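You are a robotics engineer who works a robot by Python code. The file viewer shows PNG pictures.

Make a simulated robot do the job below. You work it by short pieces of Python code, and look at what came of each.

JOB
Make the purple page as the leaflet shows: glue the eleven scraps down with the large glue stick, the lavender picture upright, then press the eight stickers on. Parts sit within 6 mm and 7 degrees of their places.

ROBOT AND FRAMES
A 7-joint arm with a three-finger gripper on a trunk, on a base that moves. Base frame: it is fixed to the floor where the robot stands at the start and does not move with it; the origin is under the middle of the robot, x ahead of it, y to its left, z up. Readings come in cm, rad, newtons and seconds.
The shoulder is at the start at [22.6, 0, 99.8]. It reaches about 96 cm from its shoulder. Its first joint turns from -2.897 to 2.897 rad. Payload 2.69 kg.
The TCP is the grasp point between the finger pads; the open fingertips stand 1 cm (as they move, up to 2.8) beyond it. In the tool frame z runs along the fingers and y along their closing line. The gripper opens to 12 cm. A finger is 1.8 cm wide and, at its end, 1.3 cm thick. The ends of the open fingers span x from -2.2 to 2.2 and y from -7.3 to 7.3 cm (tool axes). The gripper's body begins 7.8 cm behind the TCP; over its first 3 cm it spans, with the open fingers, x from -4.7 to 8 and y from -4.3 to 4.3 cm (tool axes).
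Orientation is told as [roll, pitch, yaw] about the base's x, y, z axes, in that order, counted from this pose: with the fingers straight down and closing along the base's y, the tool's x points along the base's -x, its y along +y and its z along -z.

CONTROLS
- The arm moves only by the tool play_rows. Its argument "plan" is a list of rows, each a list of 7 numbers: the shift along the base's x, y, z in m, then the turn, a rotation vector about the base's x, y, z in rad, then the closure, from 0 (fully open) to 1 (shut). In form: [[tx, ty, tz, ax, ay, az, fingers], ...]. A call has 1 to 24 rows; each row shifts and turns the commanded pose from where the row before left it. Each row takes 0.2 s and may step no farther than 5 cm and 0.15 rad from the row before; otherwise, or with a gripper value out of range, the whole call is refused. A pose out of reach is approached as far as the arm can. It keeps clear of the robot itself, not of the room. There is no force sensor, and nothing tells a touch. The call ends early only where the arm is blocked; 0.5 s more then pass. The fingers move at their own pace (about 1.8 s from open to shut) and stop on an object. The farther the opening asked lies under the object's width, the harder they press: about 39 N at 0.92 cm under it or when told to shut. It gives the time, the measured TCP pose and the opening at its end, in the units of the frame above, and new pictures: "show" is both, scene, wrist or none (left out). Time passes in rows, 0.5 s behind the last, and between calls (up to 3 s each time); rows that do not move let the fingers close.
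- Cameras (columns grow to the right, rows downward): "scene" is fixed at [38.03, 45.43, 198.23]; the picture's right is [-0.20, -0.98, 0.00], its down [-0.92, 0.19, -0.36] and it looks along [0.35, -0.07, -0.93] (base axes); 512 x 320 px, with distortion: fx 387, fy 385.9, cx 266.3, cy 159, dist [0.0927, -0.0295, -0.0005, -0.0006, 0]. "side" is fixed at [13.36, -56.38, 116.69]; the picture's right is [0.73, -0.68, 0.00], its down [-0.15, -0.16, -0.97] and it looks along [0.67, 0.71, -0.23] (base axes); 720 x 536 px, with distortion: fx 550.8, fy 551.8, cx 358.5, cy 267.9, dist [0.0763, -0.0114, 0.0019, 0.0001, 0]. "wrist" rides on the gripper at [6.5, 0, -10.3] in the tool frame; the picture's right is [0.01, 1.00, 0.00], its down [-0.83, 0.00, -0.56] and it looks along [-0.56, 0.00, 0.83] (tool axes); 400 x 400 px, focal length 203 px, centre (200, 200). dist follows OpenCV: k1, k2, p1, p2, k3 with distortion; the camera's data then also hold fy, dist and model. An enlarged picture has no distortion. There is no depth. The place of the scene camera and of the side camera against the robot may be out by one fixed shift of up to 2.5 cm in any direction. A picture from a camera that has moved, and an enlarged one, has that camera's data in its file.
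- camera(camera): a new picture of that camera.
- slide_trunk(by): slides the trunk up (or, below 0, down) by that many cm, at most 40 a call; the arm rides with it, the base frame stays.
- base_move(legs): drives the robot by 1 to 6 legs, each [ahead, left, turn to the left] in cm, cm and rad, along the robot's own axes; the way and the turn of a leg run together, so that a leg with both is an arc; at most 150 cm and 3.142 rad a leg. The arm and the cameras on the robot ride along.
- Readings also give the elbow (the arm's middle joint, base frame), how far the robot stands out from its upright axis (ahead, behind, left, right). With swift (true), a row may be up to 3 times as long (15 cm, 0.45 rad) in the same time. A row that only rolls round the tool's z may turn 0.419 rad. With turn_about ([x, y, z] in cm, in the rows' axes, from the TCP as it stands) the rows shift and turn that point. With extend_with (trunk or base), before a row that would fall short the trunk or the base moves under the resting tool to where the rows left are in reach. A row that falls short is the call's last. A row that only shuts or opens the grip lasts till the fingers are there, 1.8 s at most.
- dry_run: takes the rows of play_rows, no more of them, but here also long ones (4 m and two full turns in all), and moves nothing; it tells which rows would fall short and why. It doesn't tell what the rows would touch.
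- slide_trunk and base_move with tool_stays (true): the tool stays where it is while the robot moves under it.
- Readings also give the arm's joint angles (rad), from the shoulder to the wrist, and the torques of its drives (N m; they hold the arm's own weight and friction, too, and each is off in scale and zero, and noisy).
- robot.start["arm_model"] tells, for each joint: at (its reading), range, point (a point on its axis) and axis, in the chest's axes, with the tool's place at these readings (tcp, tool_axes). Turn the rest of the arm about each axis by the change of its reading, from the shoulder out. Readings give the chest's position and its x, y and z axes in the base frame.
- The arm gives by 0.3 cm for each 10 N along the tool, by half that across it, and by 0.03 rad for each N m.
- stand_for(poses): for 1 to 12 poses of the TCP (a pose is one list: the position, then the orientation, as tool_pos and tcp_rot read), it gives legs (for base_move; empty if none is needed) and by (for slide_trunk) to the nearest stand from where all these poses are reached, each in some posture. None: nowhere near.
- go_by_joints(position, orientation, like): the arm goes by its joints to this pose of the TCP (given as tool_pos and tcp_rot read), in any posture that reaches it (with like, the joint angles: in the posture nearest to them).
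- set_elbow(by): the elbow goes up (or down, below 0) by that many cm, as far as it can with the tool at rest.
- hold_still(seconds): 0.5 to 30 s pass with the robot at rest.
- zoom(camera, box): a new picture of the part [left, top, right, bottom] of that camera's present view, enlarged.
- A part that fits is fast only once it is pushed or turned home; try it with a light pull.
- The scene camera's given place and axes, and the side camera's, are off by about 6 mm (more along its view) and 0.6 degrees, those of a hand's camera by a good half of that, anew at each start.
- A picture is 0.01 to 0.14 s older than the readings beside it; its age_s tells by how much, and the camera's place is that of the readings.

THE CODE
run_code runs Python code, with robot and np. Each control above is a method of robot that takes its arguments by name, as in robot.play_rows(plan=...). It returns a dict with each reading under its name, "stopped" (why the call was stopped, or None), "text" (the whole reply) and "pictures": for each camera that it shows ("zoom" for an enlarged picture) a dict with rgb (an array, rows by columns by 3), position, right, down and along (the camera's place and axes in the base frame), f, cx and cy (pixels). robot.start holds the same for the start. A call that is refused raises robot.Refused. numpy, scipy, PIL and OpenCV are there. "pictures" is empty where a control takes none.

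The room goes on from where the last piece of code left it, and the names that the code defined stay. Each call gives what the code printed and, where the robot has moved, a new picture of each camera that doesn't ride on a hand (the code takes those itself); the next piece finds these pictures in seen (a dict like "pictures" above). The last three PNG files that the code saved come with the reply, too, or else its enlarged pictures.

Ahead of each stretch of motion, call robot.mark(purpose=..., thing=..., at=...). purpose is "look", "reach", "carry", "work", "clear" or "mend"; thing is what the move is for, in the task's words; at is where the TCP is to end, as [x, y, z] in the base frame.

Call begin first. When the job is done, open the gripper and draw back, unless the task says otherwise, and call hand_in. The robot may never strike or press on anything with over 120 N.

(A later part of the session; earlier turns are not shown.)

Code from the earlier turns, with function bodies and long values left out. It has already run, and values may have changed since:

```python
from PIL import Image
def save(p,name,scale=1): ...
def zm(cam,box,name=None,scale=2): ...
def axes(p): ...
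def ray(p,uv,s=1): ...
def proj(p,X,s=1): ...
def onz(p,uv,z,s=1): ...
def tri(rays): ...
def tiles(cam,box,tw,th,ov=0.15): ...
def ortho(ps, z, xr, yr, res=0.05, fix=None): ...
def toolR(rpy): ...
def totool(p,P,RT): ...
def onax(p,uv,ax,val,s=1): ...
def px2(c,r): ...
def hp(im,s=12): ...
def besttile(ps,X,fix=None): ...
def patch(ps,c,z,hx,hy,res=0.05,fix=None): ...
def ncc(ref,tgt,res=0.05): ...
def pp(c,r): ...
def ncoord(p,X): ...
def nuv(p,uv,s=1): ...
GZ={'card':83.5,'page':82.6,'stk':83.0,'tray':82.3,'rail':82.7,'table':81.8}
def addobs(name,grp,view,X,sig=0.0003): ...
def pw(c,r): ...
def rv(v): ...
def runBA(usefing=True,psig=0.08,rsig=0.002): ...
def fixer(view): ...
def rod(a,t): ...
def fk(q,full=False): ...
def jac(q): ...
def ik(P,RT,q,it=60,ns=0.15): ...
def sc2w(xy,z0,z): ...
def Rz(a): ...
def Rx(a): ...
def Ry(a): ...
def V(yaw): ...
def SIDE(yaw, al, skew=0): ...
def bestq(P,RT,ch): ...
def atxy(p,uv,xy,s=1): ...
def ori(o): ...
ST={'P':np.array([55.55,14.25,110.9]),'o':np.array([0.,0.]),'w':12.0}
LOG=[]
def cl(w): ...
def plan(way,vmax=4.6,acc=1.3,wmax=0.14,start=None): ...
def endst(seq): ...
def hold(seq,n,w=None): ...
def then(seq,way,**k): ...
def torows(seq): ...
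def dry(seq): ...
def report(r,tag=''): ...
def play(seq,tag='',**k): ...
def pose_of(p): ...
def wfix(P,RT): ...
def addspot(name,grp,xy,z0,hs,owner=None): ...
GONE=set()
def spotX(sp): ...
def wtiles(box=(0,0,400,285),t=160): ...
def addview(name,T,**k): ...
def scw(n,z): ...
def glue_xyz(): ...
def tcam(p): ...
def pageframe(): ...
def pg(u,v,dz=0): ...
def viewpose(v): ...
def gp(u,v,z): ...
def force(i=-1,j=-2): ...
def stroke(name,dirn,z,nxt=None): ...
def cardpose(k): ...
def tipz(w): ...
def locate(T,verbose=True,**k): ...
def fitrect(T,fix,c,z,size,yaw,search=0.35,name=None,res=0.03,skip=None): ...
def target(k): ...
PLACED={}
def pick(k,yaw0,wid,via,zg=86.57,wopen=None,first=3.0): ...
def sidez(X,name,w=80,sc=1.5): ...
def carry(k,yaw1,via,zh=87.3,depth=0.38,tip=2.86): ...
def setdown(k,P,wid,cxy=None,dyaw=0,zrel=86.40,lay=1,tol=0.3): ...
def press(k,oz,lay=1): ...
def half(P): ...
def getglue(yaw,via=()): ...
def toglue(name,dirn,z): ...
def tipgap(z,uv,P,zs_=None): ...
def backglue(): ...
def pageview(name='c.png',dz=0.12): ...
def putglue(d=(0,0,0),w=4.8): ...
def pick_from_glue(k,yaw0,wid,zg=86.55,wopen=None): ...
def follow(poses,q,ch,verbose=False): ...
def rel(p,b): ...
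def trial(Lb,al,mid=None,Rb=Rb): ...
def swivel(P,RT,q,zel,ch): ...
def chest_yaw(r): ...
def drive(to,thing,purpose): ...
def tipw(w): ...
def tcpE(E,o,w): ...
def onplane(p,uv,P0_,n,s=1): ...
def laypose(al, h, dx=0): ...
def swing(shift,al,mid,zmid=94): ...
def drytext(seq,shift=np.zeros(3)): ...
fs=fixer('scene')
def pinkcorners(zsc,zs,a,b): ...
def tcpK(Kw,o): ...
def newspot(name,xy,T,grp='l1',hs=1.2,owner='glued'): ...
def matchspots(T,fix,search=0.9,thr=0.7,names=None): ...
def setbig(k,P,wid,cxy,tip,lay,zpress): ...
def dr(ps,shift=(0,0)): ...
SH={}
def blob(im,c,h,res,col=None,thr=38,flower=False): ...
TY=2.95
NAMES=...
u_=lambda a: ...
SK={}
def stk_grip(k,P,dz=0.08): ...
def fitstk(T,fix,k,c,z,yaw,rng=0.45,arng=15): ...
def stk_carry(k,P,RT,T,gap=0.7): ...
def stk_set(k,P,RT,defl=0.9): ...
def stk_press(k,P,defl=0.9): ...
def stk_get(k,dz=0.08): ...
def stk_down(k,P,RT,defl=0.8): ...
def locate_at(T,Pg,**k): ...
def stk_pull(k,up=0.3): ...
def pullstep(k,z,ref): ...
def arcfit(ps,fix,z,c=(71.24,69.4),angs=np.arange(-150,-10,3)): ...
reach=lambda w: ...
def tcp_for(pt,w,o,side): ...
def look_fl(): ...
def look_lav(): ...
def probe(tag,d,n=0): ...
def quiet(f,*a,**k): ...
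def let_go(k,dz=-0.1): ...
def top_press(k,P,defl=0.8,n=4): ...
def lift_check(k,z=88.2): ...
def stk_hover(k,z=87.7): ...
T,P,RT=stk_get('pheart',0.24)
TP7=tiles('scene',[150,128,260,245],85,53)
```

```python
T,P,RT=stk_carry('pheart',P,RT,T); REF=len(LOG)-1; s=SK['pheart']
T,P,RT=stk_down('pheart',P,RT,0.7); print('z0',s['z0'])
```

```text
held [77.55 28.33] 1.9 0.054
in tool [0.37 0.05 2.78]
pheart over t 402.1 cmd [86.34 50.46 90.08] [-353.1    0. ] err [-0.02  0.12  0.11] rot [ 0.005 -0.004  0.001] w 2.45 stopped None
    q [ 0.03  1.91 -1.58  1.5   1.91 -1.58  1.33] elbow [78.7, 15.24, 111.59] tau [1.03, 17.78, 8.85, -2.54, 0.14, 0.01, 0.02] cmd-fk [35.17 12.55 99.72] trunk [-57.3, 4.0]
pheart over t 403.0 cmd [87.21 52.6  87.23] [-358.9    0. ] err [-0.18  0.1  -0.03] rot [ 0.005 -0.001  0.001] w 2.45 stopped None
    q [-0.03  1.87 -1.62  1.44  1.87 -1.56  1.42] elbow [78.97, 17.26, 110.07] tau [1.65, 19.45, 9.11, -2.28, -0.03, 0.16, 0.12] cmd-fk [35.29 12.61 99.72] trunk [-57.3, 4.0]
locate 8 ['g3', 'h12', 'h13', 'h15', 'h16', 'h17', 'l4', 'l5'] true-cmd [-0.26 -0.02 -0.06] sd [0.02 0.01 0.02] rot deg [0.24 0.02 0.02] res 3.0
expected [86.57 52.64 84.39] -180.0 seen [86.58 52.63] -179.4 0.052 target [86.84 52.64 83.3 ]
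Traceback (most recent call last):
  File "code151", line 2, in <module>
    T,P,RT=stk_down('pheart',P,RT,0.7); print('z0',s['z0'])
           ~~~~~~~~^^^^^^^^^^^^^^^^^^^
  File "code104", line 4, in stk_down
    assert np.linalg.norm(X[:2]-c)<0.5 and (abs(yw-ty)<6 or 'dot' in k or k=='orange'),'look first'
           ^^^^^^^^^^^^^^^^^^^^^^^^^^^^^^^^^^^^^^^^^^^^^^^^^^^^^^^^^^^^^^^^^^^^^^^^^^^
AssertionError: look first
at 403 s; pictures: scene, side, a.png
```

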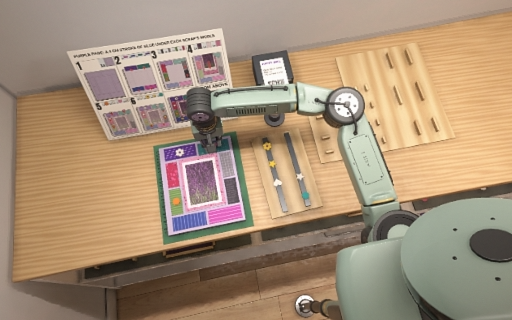

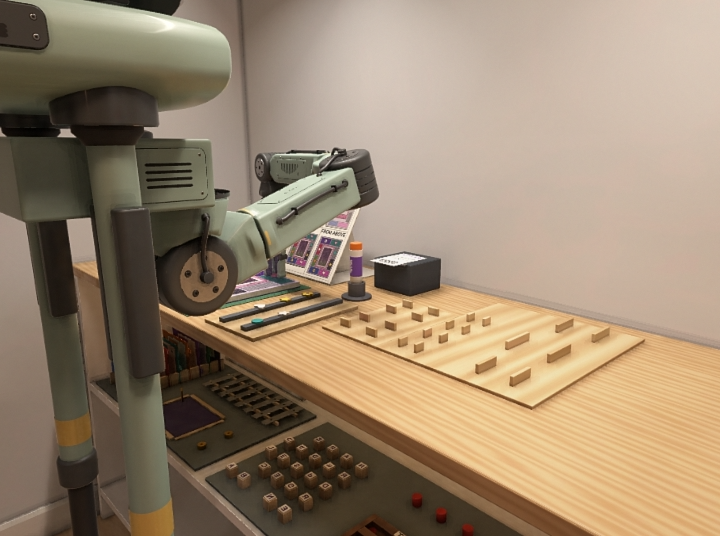

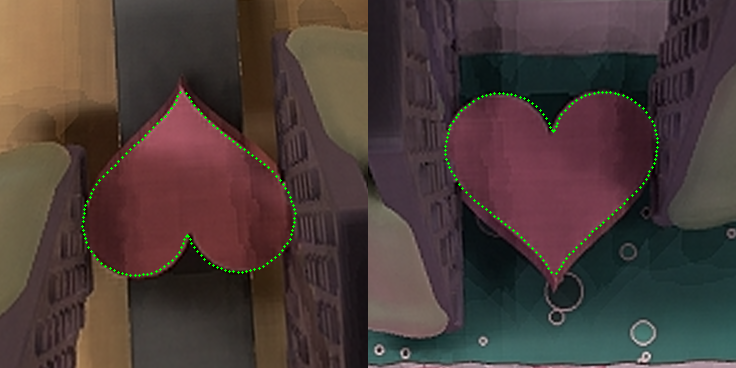

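```python
def tgt(k):
    s=SK[k]; X,ty,_=target(s['scrap']); return X,(ty+s['y2']-s['y1']+TY+180)%360-180-((SH[k]['ang'] or TY)-TY)
wrap=lambda a:(a+180)%360-180
def stk_down(k,P,RT,defl=0.8,n=4):
    s=SK[k]; c,yw,zt=s['over']; X,ty=tgt(k); ztop=GZ['l1']+0.41; rnd='dot' in k or k=='orange'; dy=0 if rnd else wrap(ty-yw)
    assert np.linalg.norm(X[:2]-c)<0.5 and abs(dy)<6,'look first'
    p=ST['P']+np.r_[(X[:2]-c)*0.8,ztop-zt]; o=ST['o']+[dy,0]; s['z0']=p[2]
    robot.mark(purpose='work',thing='press the '+NAMES[k]+' on',at=(p-[0,0,defl]).tolist())
    seq=plan([dict(p=p+[0,0,0.15],v=0.5,o=o),dict(p=p-[0,0,defl],v=0.4)]); seq=hold(seq,n); r=play(seq,k+' press'); print('F',force().round(1)); PLACED[k]=r['time_s']
    T=wtiles(); P,RT=locate_at(T,[p[0],p[1],p[2]+0.05]); c,yw,v,q_=fitstk(T,wfix(P,RT),k,X[:2],ztop,ty); print('true z',P[2].round(2),'lies',c.round(2),'off',(c-X[:2]).round(2),round(wrap(yw-ty),1),round(q_,3),'in tool',(RT.T@(np.r_[c,ztop]-P)).round(2)); Image.fromarray(v).save('b.png'); s['lies']=(c,yw)
    return T,P,RT
T,P,RT=stk_down('pheart',P,RT,0.7); print('z0',s['z0'])
T,P,RT=pullstep('pheart',s['z0']+0.03,REF)
if force(-1,REF-len(LOG))[2]>-2.2: T,P,RT=pullstep('pheart',s['z0']+0.17,REF)
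sidez([86.8,52.6,84],'a.png',50)
```

```text
pheart press t 404.7 cmd [87.41 52.61 85.97] [-360.2    0. ] err [-0.11  0.16  0.55] rot [ 0.003 -0.001  0.002] w 2.45 stopped None
    q [-0.04  1.87 -1.65  1.42  1.88 -1.54  1.44] elbow [79.13, 17.36, 109.77] tau [1.18, 15.01, 5.34, -1.24, 0.17, 0.24, 0.07] cmd-fk [35.12 12.47 99.02] trunk [-57.3, 4.0]
F [ 0.6 -0.4 10.1]
locate 9 ['g3', 'g9', 'h12', 'h13', 'h15', 'h16', 'h17', 'l4', 'l5'] true-cmd [-0.05 -0.    0.06] sd [0.01 0.01 0.02] rot deg [ 0.48 -0.13  0.23] res 4.1
true z 86.52 lies [86.82 52.75] off [-0.02  0.11] 1.0 0.057 in tool [0.41 0.03 2.69]
z0 86.66542981482397
pheart pull t 405.5 cmd [87.41 52.61 86.7 ] [-360.2    0. ] err [-0.02  0.1   0.05] rot [ 0.001 -0.     0.004] w 2.45 stopped None
    q [-0.04  1.87 -1.64  1.42  1.88 -1.55  1.44] elbow [79.13, 17.54, 110.06] tau [1.23, 19.18, 8.93, -2.58, 0.18, 0.04, 0.01] cmd-fk [35.15 12.53 99.48] trunk [-57.3, 4.0]
F [0.8 0.3 0.1]
locate 9 ['g3', 'g9', 'h12', 'h13', 'h15', 'h16', 'h17', 'l4', 'l5'] true-cmd [-0.04  0.01  0.04] sd [0.01 0.01 0.02] rot deg [ 0.27 -0.03  0.14] res 2.1
true [87.23 52.71 86.7 ] cmd [87.41 52.61 86.7 ] sticker if flat [86.909 52.783]
pheart pull t 405.9 cmd [87.41 52.61 86.84] [-360.2    0. ] err [-0.25  0.26  0.01] rot [ 0.001 -0.     0.004] w 2.45 stopped None
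    q [-0.04  1.87 -1.64  1.42  1.88 -1.55  1.44] elbow [79.32, 17.74, 110.01] tau [1.53, 19.49, 9.0, -2.7, 0.1, 0.01, -0.02] cmd-fk [35.19 12.55 99.58] trunk [-57.3, 4.0]
F [ 0.4  0.5 -0.4]
locate 9 ['g3', 'g9', 'h12', 'h13', 'h15', 'h16', 'h17', 'l4', 'l5'] true-cmd [-0.04  0.01  0.02] sd [0.01 0.01 0.02] rot deg [0.18 0.01 0.1 ] res 2.6
true [87.22 52.71 86.83] cmd [87.41 52.61 86.84] sticker if flat [86.954 52.768]
at 406 s; pictures: scene, side, b.png, a.png
```

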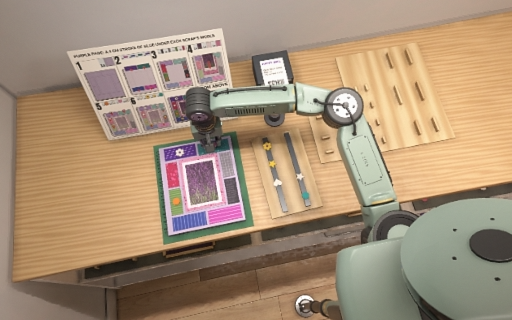

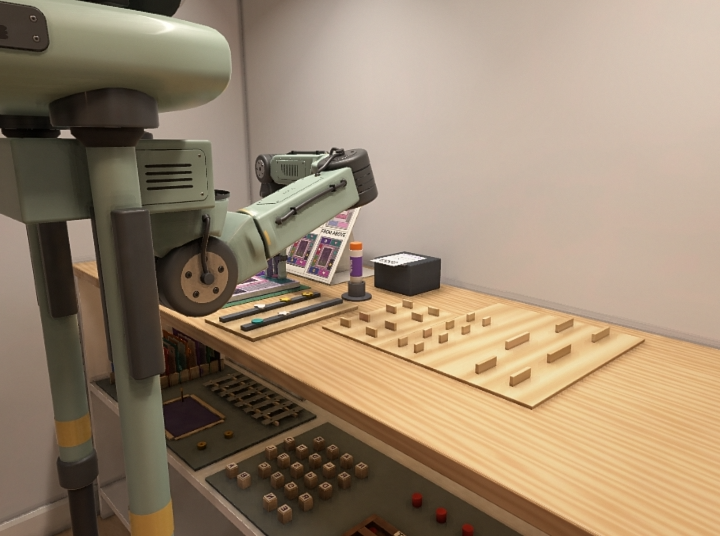

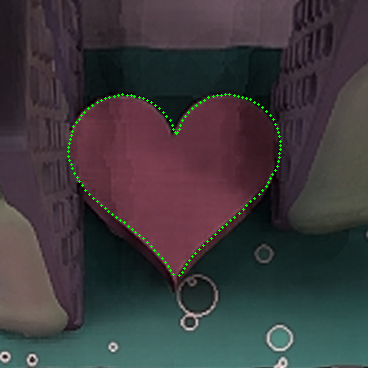

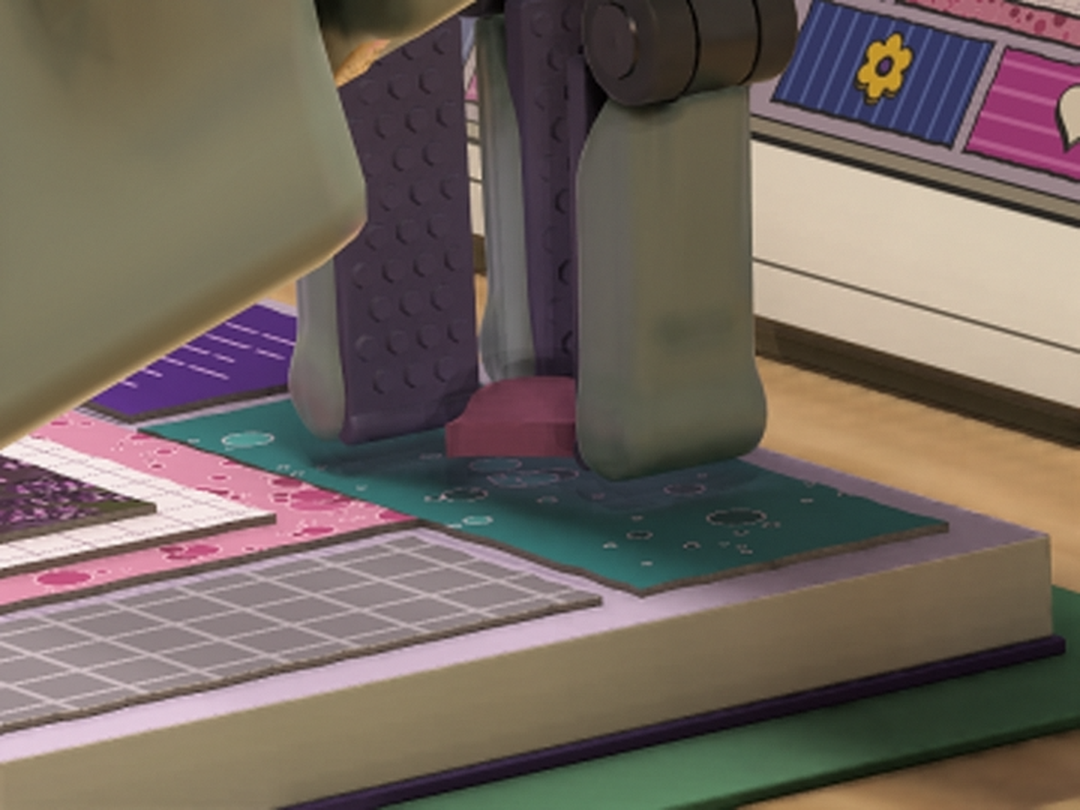

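```python
def let_go(k,d=(0,0,-0.1)):
    s=SK[k]; X,ty=tgt(k); p=ST['P']+np.array(d,float)
    robot.mark(purpose='clear',thing=NAMES[k],at=[float(p[0]),float(p[1]),87.45])
    seq=hold(plan([dict(p=p,v=0.4)]),1) if np.any(d) else []; seq=hold(seq,2,s['wid']+0.55); seq=then(seq,[dict(p=[p[0],p[1],87.45],v=0.6)]); r=play(seq,k+' free')
    T=wtiles(); P,RT=locate(T); c,yw,v,q_=fitstk(T,wfix(P,RT),k,X[:2],83.83,ty,rng=0.6); print('lies',c.round(2),'off',(c-X[:2]).round(2),round(wrap(yw-ty),1),round(q_,3)); Image.fromarray(v).save('b.png'); s['lies']=(c,yw)
    s['err']=(np.linalg.norm(c-X[:2]),0 if ('dot' in k or k=='orange') else wrap(yw-ty)); return T,P,RT
def top_press(k,P,defl=0.8,n=4):
    s=SK[k]; c,yw=s['lies']; off=P-ST['P']; ctr=c-(0.25*u_(yw) if 'heart' in k else 0)
    p=np.r_[ctr-off[:2],83.83+2.95-defl-0.1]
    robot.mark(purpose='work',thing='press the '+NAMES[k]+' on',at=p.tolist())
    seq=hold([],1,0.7); seq=then(seq,[dict(p=[p[0],p[1],87.05],v=0.5),dict(p=p,v=0.45)]); seq=hold(seq,n); r=play(seq,k+' press'); print('F',force().round(1)); PLACED[k]=r['time_s']
T,P,RT=let_go('pheart',(0,-0.09,-0.42))
assert s['err'][0]<0.25 and abs(s['err'][1])<3.5
top_press('pheart',P,0.7,6); sidez([86.8,52.6,84],'c.png',50)
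T,P,RT,f=lift_check('pheart',87.7)
```

```text
pheart free t 407.9 cmd [87.41 52.52 87.45] [-360.2    0. ] err [-0.08  0.23 -0.1 ] rot [ 0.001 -0.     0.003] w 3.17 stopped None
    q [-0.04  1.88 -1.63  1.41  1.88 -1.56  1.43] elbow [79.12, 17.32, 110.15] tau [0.76, 19.25, 8.87, -2.89, 0.11, 0.0, 0.05] cmd-fk [35.14 12.46 99.43] trunk [-57.3, 4.0]
locate 8 ['g3', 'h12', 'h13', 'h15', 'h16', 'h17', 'l4', 'l5'] true-cmd [-0.11  0.08  0.04] sd [0.02 0.01 0.02] rot deg [0.15 0.06 0.02] res 3.1
lies [86.79 52.8 ] off [-0.04  0.16] -0.2 0.06
pheart press t 411.0 cmd [87.16 52.71 85.98] [-360.2    0. ] err [-0.14  0.22  0.79] rot [ 0.007 -0.01   0.001] w 0.56 stopped None
    q [-0.04  1.86 -1.63  1.43  1.86 -1.55  1.45] elbow [79.11, 17.23, 109.82] tau [0.46, 13.28, 4.21, -1.17, 0.33, 0.39, 0.06] cmd-fk [35.12 12.47 98.94] trunk [-57.3, 4.0]
F [ 0.5 -1.6 13.7]
pheart off t 411.9 cmd [87.16 52.71 87.7 ] [-360.2    0. ] err [0.   0.22 0.01] rot [ 0.005 -0.007  0.003] w 0.62 stopped None
    q [-0.04  1.88 -1.63  1.42  1.88 -1.56  1.44] elbow [78.84, 17.69, 110.29] tau [1.37, 18.43, 8.78, -2.63, 0.08, 0.02, 0.06] cmd-fk [35.09 12.56 99.48] trunk [-57.3, 4.0]
locate 10 ['g3', 'g4', 'h12', 'h13', 'h14', 'h15', 'h16', 'h17', 'l4', 'l5'] true-cmd [-0.14  0.07  0.03] sd [0.02 0.01 0.02] rot deg [ 0.27 -0.05 -0.07] res 2.2
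after lift [86.82 52.79] -181.1 0.03 moved [ 0.03 -0.02]
at 412 s; pictures: scene, side, b.png, c.png, a.png
```

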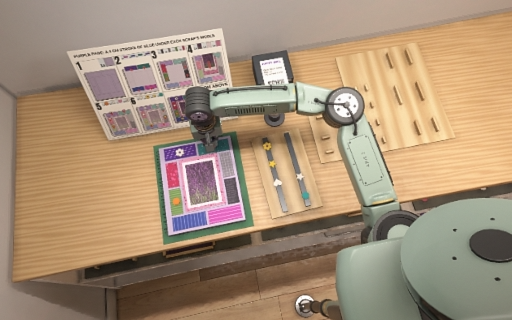

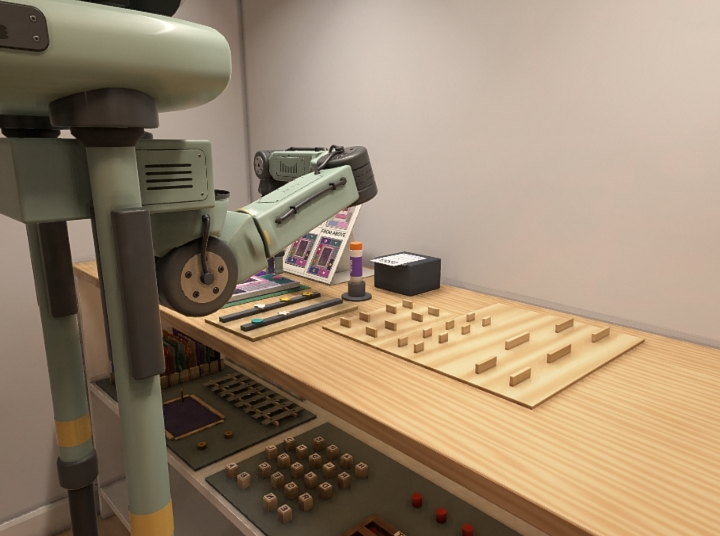

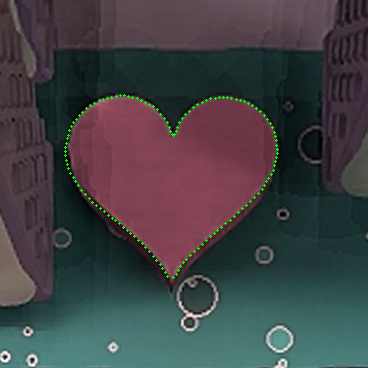

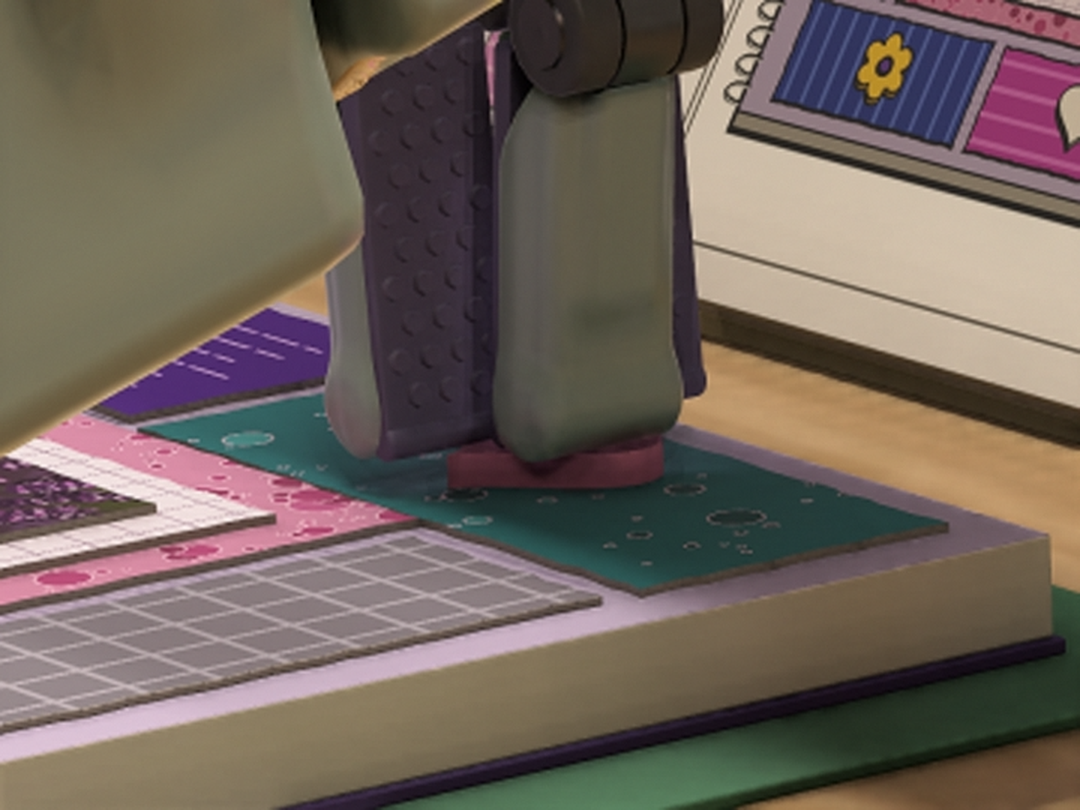

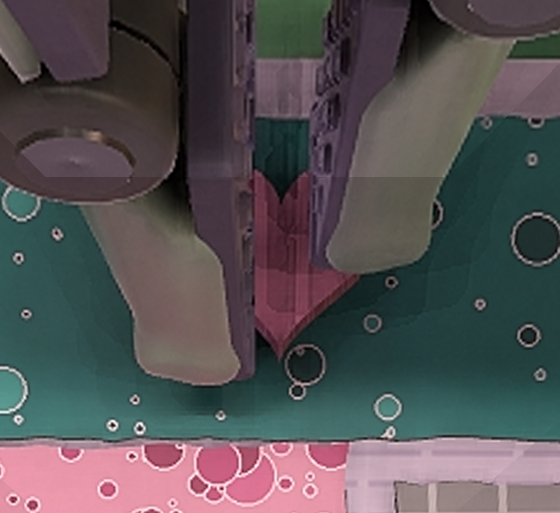

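```python
c=s['lies'][0]; off=P-ST['P']; g=np.array([c[0]+0.41,c[1]+1.195-1.9+0.2])-off[:2]
robot.mark(purpose='work',thing='try whether the pink heart sticker holds',at=[float(g[0]),float(g[1]-0.35),86.56])
seq=hold([],2,3.8); seq=then(seq,[dict(p=[*g,87.5],v=0.6,r=0.2),dict(p=[*g,86.56],v=0.5)]); r=play(seq,'pheart beside'); REF=len(LOG)-1
T=wtiles(); P,RT=locate(T); c,yw,v,q_=fitstk(T,wfix(P,RT),'pheart',s['lies'][0],83.83,s['lies'][1],rng=0.4); loc=RT.T@(np.r_[c,83.83]-P); print(P.round(2),c.round(3),yw,'in tool',loc.round(2))
gap=r['gripper_width']/2-1.195-loc[1]; print('gap',gap); Ta,Pa,Ra=T,P,RT
assert 0<gap<0.6
r=play(hold(plan([dict(p=ST['P']+[0,-gap-0.15,0],v=0.25)]),1),'pheart nudge'); print('F',force().round(1))
T=wtiles(); P,RT=locate(T); c,yw,v,q_=fitstk(T,wfix(P,RT),'pheart',s['lies'][0],83.83,s['lies'][1],rng=0.4); print(P.round(2),c.round(3),yw,'in tool',(RT.T@(np.r_[c,83.83]-P)).round(2))
Image.fromarray(np.hstack([ortho(Ta,83.83,(84,90),(49.2,56.2),0.0125,wfix(Pa,Ra)),ortho(T,83.83,(84,90),(49.2,56.2),0.0125,wfix(P,RT))])).save('a.png')
```

```text
pheart beside t 414.0 cmd [87.34 52.23 86.56] [-360.2    0. ] err [-0.15  0.17 -0.03] rot [ 0.005 -0.007  0.003] w 3.84 stopped None
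    q [-0.02  1.87 -1.63  1.44  1.87 -1.54  1.44] elbow [79.18, 16.72, 110.15] tau [0.72, 18.3, 9.01, -2.93, 0.02, 0.08, -0.01] cmd-fk [35.21 12.52 99.49] trunk [-57.3, 4.0]
locate 6 ['g3', 'h12', 'h13', 'h17', 'l4', 'l5'] true-cmd [-0.2   0.06  0.05] sd [0.02 0.02 0.03] rot deg [ 0.41 -0.05 -0.09] res 6.7
[87.14 52.29 86.61] [86.836 52.781] -180.61541566974893 in tool [0.31 0.47 2.78]
gap 0.2533023104453713
pheart nudge t 414.8 cmd [87.34 51.82 86.56] [-360.2    0. ] err [-0.05  0.19  0.09] rot [ 0.005 -0.007  0.003] w 3.84 stopped None
    q [-0.01  1.87 -1.63  1.46  1.87 -1.54  1.44] elbow [79.45, 16.52, 110.13] tau [1.72, 18.8, 9.26, -2.52, 0.16, -0.03, 0.12] cmd-fk [35.16 12.52 99.55] trunk [-57.3, 4.0]
F [ 0.5  0.7 -1. ]
locate 5 ['g3', 'h13', 'h17', 'l4', 'l5'] true-cmd [-0.17  0.12  0.01] sd [0.02 0.02 0.03] rot deg [ 0.16 -0.06 -0.19] res 1.5
[87.17 51.94 86.57] [86.803 52.701] -180.44364061539633 in tool [0.37 0.75 2.74]
at 415 s; pictures: scene, side, a.png
```

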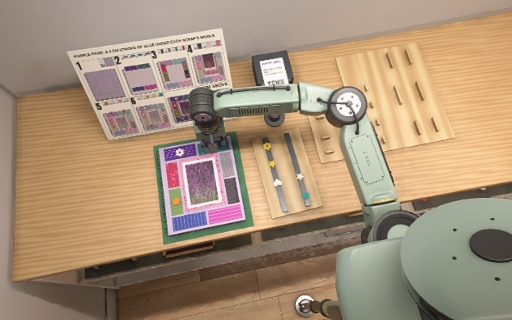

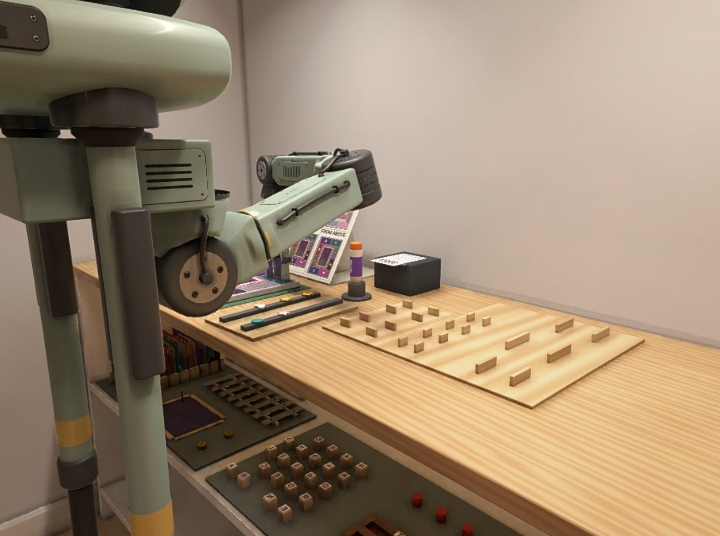

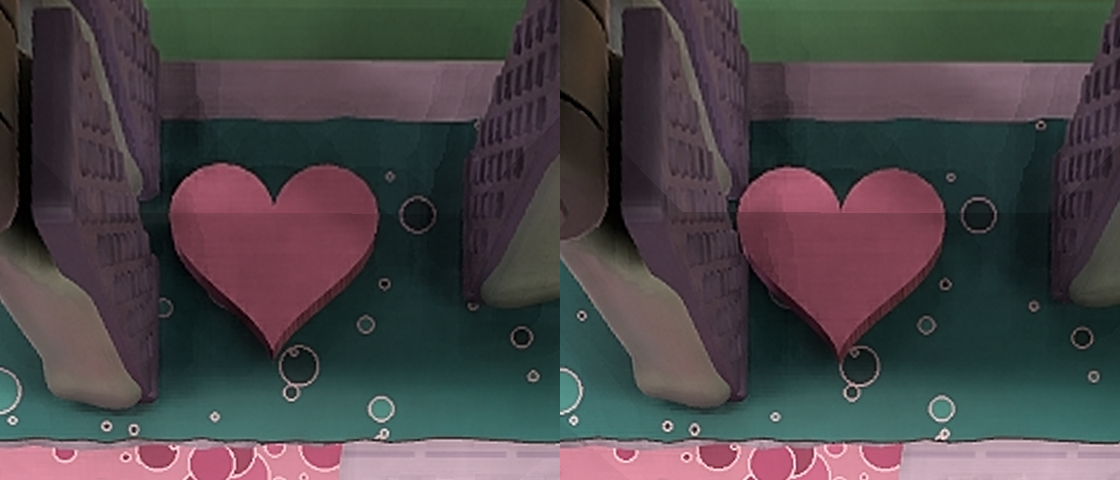

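```python
s['lies']=(c,yw); p=ST['P'].copy(); off=P-ST['P']; g=c-0.25*u_(yw)-off[:2]
robot.mark(purpose='work',thing='press the pink heart sticker on',at=[*map(float,g),84.6])
seq=plan([dict(p=[p[0],p[1]+0.2,87.0],v=0.4,r=0.2),dict(p=[*g,87.5],v=0.6)]); seq=hold(seq,1); seq=hold(seq,2,0.75); r=play(seq,'pheart above'); REF=len(LOG)-1
seq=plan([dict(p=[*g,84.6],v=0.5)]); seq=hold(seq,24-len(seq)); r=play(seq,'pheart press2'); print('F',force().round(1)); sidez([86.8,52.6,84],'c.png',50)
T,P,RT,f=lift_check('pheart',87.7); s['lies']=(f[0],f[1])
def nudge(k,P,half,xo,push=0.13,w=3.8):
    s=SK[k]; c=s['lies'][0]; off=P-ST['P']; R2=ori(ST['o'])[:2,:2]; ey=R2[:,1]; g=c-R2@np.array([xo,w/2-half-0.2])-off[:2]
    robot.mark(purpose='work',thing='try whether the '+NAMES[k]+' holds',at=[*map(float,g-0.33*ey),86.56])
    seq=hold([],2,w); seq=then(seq,[dict(p=[*g,87.5],v=0.6,r=0.2),dict(p=[*g,86.56],v=0.5)]); r=play(seq,k+' beside')
    T=wtiles(); P,RT=locate(T); c,yw,v,q_=fitstk(T,wfix(P,RT),k,s['lies'][0],83.83,s['lies'][1],rng=0.4); loc=RT.T@(np.r_[c,83.83]-P); print(P.round(2),c.round(3),yw,'in tool',loc.round(2))
    gap=r['gripper_width']/2-half-loc[1]; print('gap',gap); Ta,Pa,Ra=T,P,RT
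    assert 0<gap<0.6
    r=play(hold(plan([dict(p=ST['P']-np.r_[ey,0]*(gap+push),v=0.25)]),1),k+' nudge'); print('F',force().round(1))
    T=wtiles(); P,RT=locate(T); c2,yw,v,q_=fitstk(T,wfix(P,RT),k,s['lies'][0],83.83,s['lies'][1],rng=0.4); print(P.round(2),c2.round(3),yw,'in tool',(RT.T@(np.r_[c2,83.83]-P)).round(2),'MOVED',(c2-c).round(3)); s['lies']=(c2,yw)
    bx=(c[0]-3,c[0]+3),(c[1]-3.5,c[1]+3.5); Image.fromarray(np.hstack([ortho(Ta,83.83,*bx,0.0125,wfix(Pa,Ra))[:480],ortho(T,83.83,*bx,0.0125,wfix(P,RT))[:480]])).save('a.png'); return T,P,RT
T,P,RT=nudge('pheart',P,1.18,0.39,0.15)
```

```text
pheart above t 416.7 cmd [87.23 52.58 87.5 ] [-360.2    0. ] err [-0.24  0.21  0.06] rot [ 0.005 -0.007  0.003] w 0.67 stopped None
    q [-0.03  1.88 -1.62  1.42  1.87 -1.56  1.44] elbow [78.98, 17.66, 109.89] tau [1.6, 19.14, 8.89, -2.52, 0.13, 0.08, 0.1] cmd-fk [35.1  12.45 99.44] trunk [-57.3, 4.0]
pheart press2 t 421.6 cmd [87.23 52.58 84.6 ] [-360.2    0. ] err [-0.23  0.05  2.12] rot [ 0.009 -0.013  0.001] w 0.65 stopped None
    q [-0.03  1.87 -1.64  1.44  1.87 -1.54  1.45] elbow [79.14, 17.47, 109.65] tau [-1.31, 2.11, -3.17, 1.95, 0.55, 1.52, 0.03] cmd-fk [35.07 12.42 97.46] trunk [-57.3, 4.0]
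F [ 0.6 -6.7 38.3]
pheart off t 423.1 cmd [87.23 52.58 87.7 ] [-360.2    0. ] err [ 0.03  0.26 -0.01] rot [ 0.001 -0.005  0.002] w 0.7 stopped None
    q [-0.04  1.89 -1.63  1.42  1.89 -1.56  1.44] elbow [78.98, 17.53, 110.4] tau [1.17, 18.37, 8.54, -2.62, 0.01, 0.17, 0.05] cmd-fk [35.17 12.43 99.47] trunk [-57.3, 4.0]
locate 10 ['g3', 'g4', 'h12', 'h13', 'h14', 'h15', 'h16', 'h17', 'l4', 'l5'] true-cmd [-0.15  0.13  0.11] sd [0.02 0.01 0.02] rot deg [ 0.18 -0.03 -0.08] res 2.1
after lift [86.75 52.67] -180.0 0.031 moved [-0.05 -0.03]
pheart beside t 425.1 cmd [87.29 52.02 86.56] [-360.2    0. ] err [-0.11  0.22 -0.01] rot [ 0.003 -0.003  0.002] w 3.78 stopped None
    q [-0.02  1.87 -1.64  1.45  1.87 -1.54  1.45] elbow [79.03, 16.93, 109.87] tau [1.35, 18.96, 8.65, -2.2, 0.13, 0.11, 0.04] cmd-fk [35.19 12.5  99.58] trunk [-57.3, 4.0]
locate 6 ['g3', 'h12', 'h13', 'h17', 'l4', 'l5'] true-cmd [-0.21  0.09 -0.03] sd [0.02 0.02 0.03] rot deg [ 0.34 -0.05 -0.07] res 10.0
[87.08 52.11 86.53] [86.77  52.667] -181.0318604255219 in tool [0.32 0.54 2.71]
gap 0.1677468784053039
pheart nudge t 426.0 cmd [87.29 51.7  86.56] [-360.2    0. ] err [-0.03  0.2  -0.01] rot [ 0.001 -0.005  0.002] w 3.78 stopped None
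    q [-0.    1.87 -1.63  1.46  1.87 -1.54  1.44] elbow [79.15, 16.62, 110.04] tau [1.35, 18.12, 8.97, -2.43, 0.08, 0.09, 0.06] cmd-fk [35.03 12.61 99.55] trunk [-57.3, 4.0]
F [-0.2 -0.   0.6]
locate 5 ['g3', 'h13', 'h17', 'l4', 'l5'] true-cmd [-0.11  0.04 -0.03] sd [0.02 0.02 0.03] rot deg [ 0.12 -0.07 -0.21] res 1.4
[87.18 51.74 86.53] [86.77  52.469] -182.78298669789473 in tool [0.42 0.72 2.71] MOVED [ 0.001 -0.198]
at 426 s; pictures: scene, side, c.png, a.png
```

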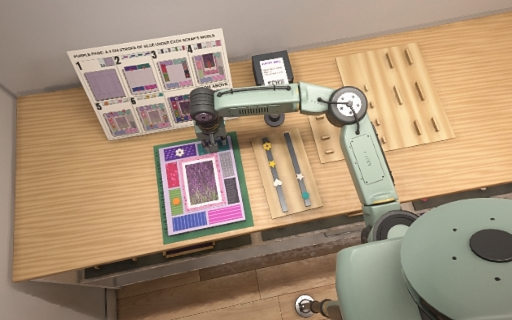

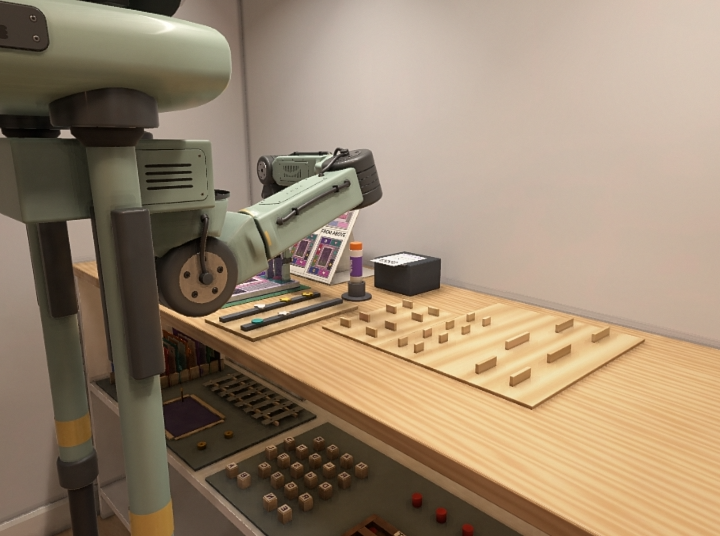

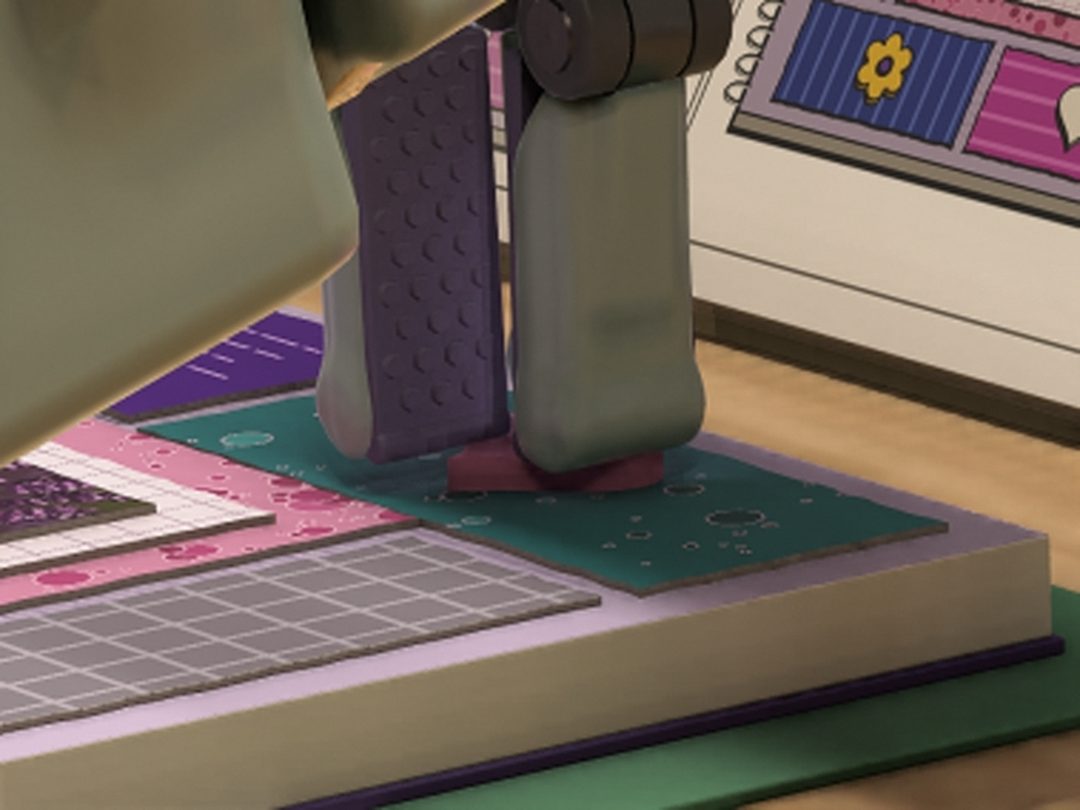

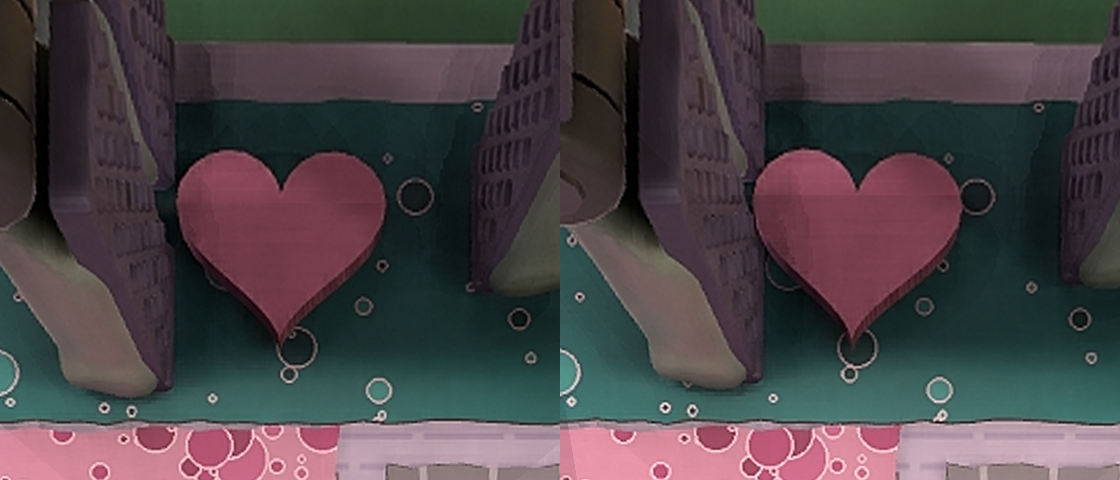

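```python
def stk_get(k,z=86.5):
    T,P,RT=stk_hover(k); s=SK[k]
    c,yw,v,q_=fitstk(T,wfix(P,RT),k,s['org'],GZ['stk'],TY); print('seen',c.round(2),'off',(c-s['org']).round(2),round(yw,1),round(q_,3)); Image.fromarray(v).save('b.png')
    off=P-ST['P']; assert np.abs(off).max()<0.33 and np.linalg.norm(c-s['org'])<0.2,'look first'
    p=np.r_[s['g']-off[:2]+c-s['org'],z-0.3*(off[2]-0.07)]
    robot.mark(purpose='reach',thing=NAMES[k],at=p.tolist())
    seq=plan([dict(p=p,v=0.7)]); seq=hold(seq,2,s['wid']-0.65); r=play(seq,k+' grip'); print('F',force().round(1))
    T=wtiles(); GONE.add(k); P,RT=locate(T); P[2]=0.5*P[2]+0.5*(p[2]+0.05)
    c,yw,v2,q_=fitstk(T,wfix(P,RT),k,s['org'],GZ['stk'],TY); Image.fromarray(np.hstack([v,v2])).save('b.png'); print('gripped',c.round(2),round(yw,1),'tips z',round(P[2]-3.06,2))
    return T,P,RT
p=ST['P'].copy(); ST0=dict(ST)
_sh=stk_hover
def stk_hover(k,z=87.7,back=(0,0)):
    s=SK[k]; g=s['g']; a=ST['P'].copy(); d=g-a[:2]; d/=np.linalg.norm(d); b=np.array(BACK,float)
    robot.mark(purpose='reach',thing=NAMES[k],at=[*map(float,g),86.5])
    way=([dict(p=[*(a[:2]+b),86.9],v=0.6,r=0.1)] if b.any() else [])+([dict(p=[*(a[:2]+b),88.0],v=1.3,r=0.3,o=ST['o'])] if a[2]<87.3 else [])+[dict(p=[*(a[:2]+d*1.5),91],r=3,w=s['wid']+1.4),dict(p=[*(g-d*1.0),91],r=4,o=(s['y1'],0)),dict(p=[*g,z],v=2)]
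    r=play(plan(way),k+' hover'); T=wtiles(); P,RT=locate(T); return T,P,RT
BACK=(0,0.3); T,P,RT=stk_get('wstar'); BACK=(0,0)
sidez([71.3,28.1,84],'a.png',60)
TP7=tiles('scene',[150,128,260,245],85,53)
for k in ('wflower','orange','pheart'): print(k,fitstk(TP7,fs,k,tgt(k)[0][:2],83.83,tgt(k)[1] if k=='pheart' else 0)[:2])
```

```text
wstar hover t 429.2 cmd [71.3  27.95 87.7 ] [-375.    0.] err [0.04 0.33 0.08] rot [-0.001 -0.002  0.003] w 3.9 stopped None
    q [ 0.73  1.81 -1.27  2.4   1.95 -1.59  1.96] elbow [72.72, -7.93, 109.2] tau [1.16, 11.6, 7.01, -2.84, 0.13, 0.05, 0.04] cmd-fk [34.87 12.56 99.62] trunk [-57.3, 4.0]
locate 4 ['s_tealdot', 's_ystar', 's_wstar', 's_wheart'] true-cmd [-0.09  0.25  0.06] sd [0.03 0.03 0.06] rot deg [-0.    0.01  0.1 ] res 1.1
seen [71.31 28.08] off [-0.02  0.  ] 3.3 0.059
wstar grip t 430.8 cmd [71.37 27.7  86.5 ] [-375.    0.] err [-0.06  0.26  0.06] rot [-0.001 -0.004  0.003] w 2.5 stopped None
    q [ 0.74  1.8  -1.3   2.42  1.92 -1.58  1.96] elbow [72.34, -8.27, 108.82] tau [1.32, 11.16, 6.66, -2.57, 0.08, 0.12, 0.05] cmd-fk [34.89 12.66 99.57] trunk [-57.3, 4.0]
F [-0.1 -0.3  2. ]
locate 3 ['s_tealdot', 's_ystar', 's_wheart'] true-cmd [-0.11  0.22  0.06] sd [0.03 0.03 0.06] rot deg [ 0.01 -0.    0.1 ] res 0.7
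gripped [71.28 28.05] 2.5 tips z 83.5
wflower (array([86.741, 63.312]), np.float64(0.0))
orange (array([71.197, 66.226]), np.float64(4.213639210979991e-08))
pheart (array([86.752, 52.494]), np.float64(-181.91307779999772))
at 431 s; pictures: scene, side, b.png, a.png
```

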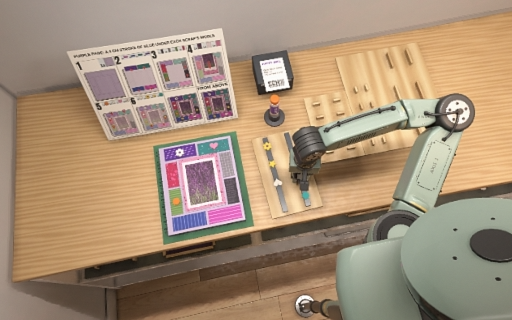

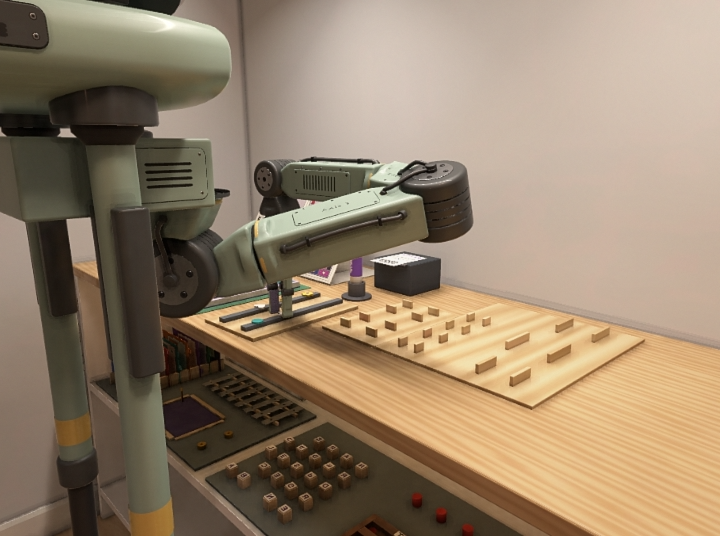

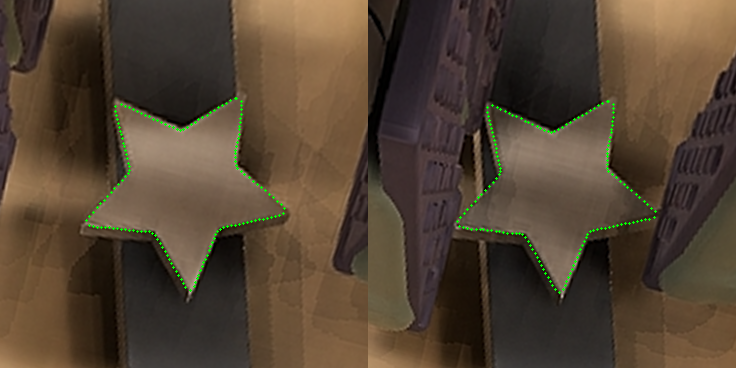

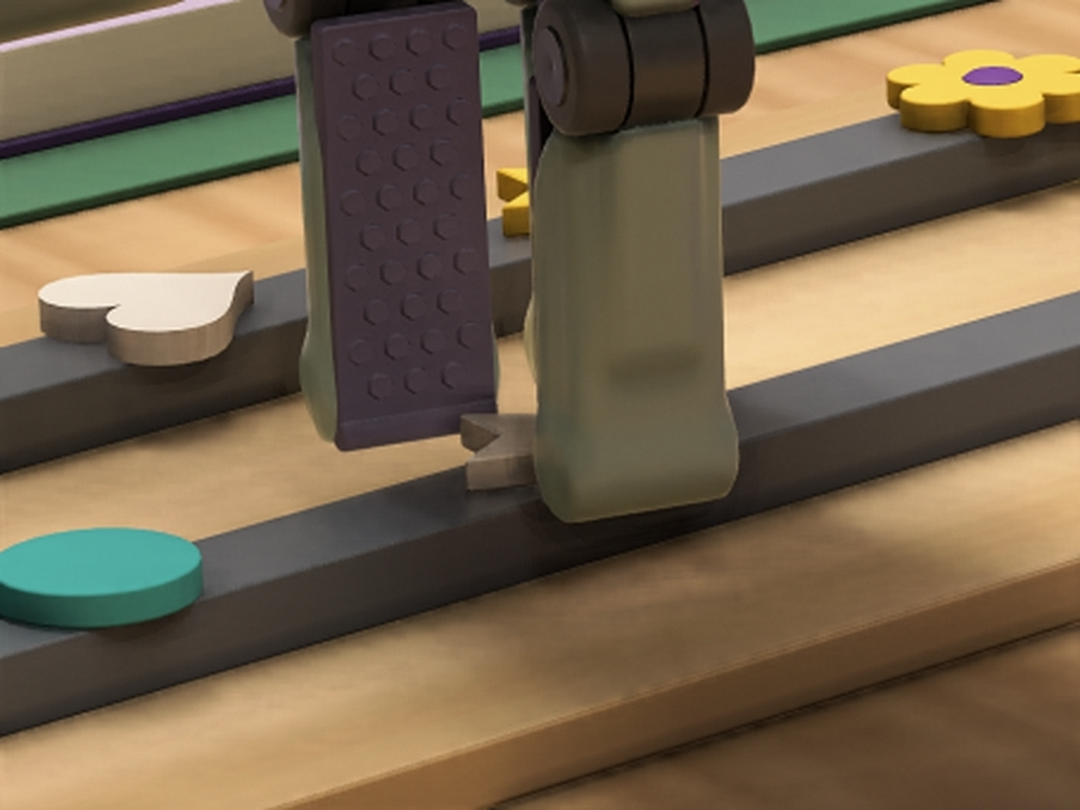

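```python
def stk_lay(k,P,RT,gap=0.02,drift=0.06):
    s=SK[k]; c,yw,zt=s['over']; X,ty=tgt(k); rnd='dot' in k or k=='orange'; dy=0 if rnd else wrap(ty-yw)
    assert np.linalg.norm(X[:2]-c)<0.5 and abs(dy)<6,'look first'
    ey=ori(ST['o'])[:2,1]; p=ST['P']+np.r_[(X[:2]-c)*0.9-drift*ey,83.83+gap-zt]; o=ST['o']+[dy,0]
    robot.mark(purpose='carry',thing=NAMES[k],at=p.tolist())
    seq=hold(plan([dict(p=p,v=0.4,o=o)]),1); seq=hold(seq,2,s['wid']+0.55); seq=then(seq,[dict(p=[p[0],p[1],87.45],v=0.6)]); r=play(seq,k+' laid')
    T=wtiles(); P,RT=locate(T); c,yw,v,q_=fitstk(T,wfix(P,RT),k,X[:2],83.83,ty,rng=0.6); print('lies',c.round(2),'off',(c-X[:2]).round(2),round(wrap(yw-ty),1),round(q_,3)); Image.fromarray(v).save('b.png'); s['lies']=(c,yw)
    s['err']=(np.linalg.norm(c-X[:2]),0 if rnd else wrap(yw-ty)); return T,P,RT
k='wstar'; s=SK[k]
T,P,RT=stk_carry(k,P,RT,T); T,P,RT=stk_lay(k,P,RT)
```

```text
held [71.28 28.05] 2.5 0.056
in tool [0.01 0.13 2.79]
wstar over t 433.8 cmd [80.08 66.32 87.23] [-341.6    0. ] err [-0.03  0.14  0.01] rot [ 0.003 -0.004  0.004] w 2.5 stopped None
    q [-0.43  1.78 -1.57  1.11  1.75 -1.66  1.22] elbow [75.33, 30.92, 106.99] tau [1.51, 21.65, 8.25, -0.91, 0.01, 0.18, 0.11] cmd-fk [35.27 12.59 99.59] trunk [-57.3, 4.0]
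locate 10 ['g0', 'g3', 'h8', 'h9', 'h14', 'h15', 'h18', 'l3', 'l4', 'l5'] true-cmd [-0.08  0.04 -0.09] sd [0.02 0.01 0.03] rot deg [-0.02 -0.34  0.24] res 2.9
expected [79.97 66.48 84.35] 36.3 seen [79.98 66.46] 36.7 0.057 target [80.03 66.44 83.3 ]
wstar laid t 435.7 cmd [80.14 66.25 87.45] [-342.4    0. ] err [ 0.07  0.15 -0.08] rot [-0.    -0.002  0.004] w 3.05 stopped None
    q [-0.43  1.78 -1.57  1.1   1.75 -1.66  1.23] elbow [75.33, 30.92, 106.99] tau [0.74, 21.38, 7.54, -1.63, 0.11, -0.01, 0.05] cmd-fk [35.16 12.55 99.59] trunk [-57.3, 4.0]
locate 12 ['g0', 'g3', 'g4', 'g6', 'h8', 'h9', 'h14', 'h15', 'h18', 'l3', 'l4', 'l5'] true-cmd [-0.02  0.06 -0.1 ] sd [0.02 0.01 0.02] rot deg [ 0.01 -0.22  0.16] res 3.3
lies [80.06 66.44] off [0.03 0.  ] 0.2 0.06
at 436 s; pictures: scene, side, a.png, b.png
```

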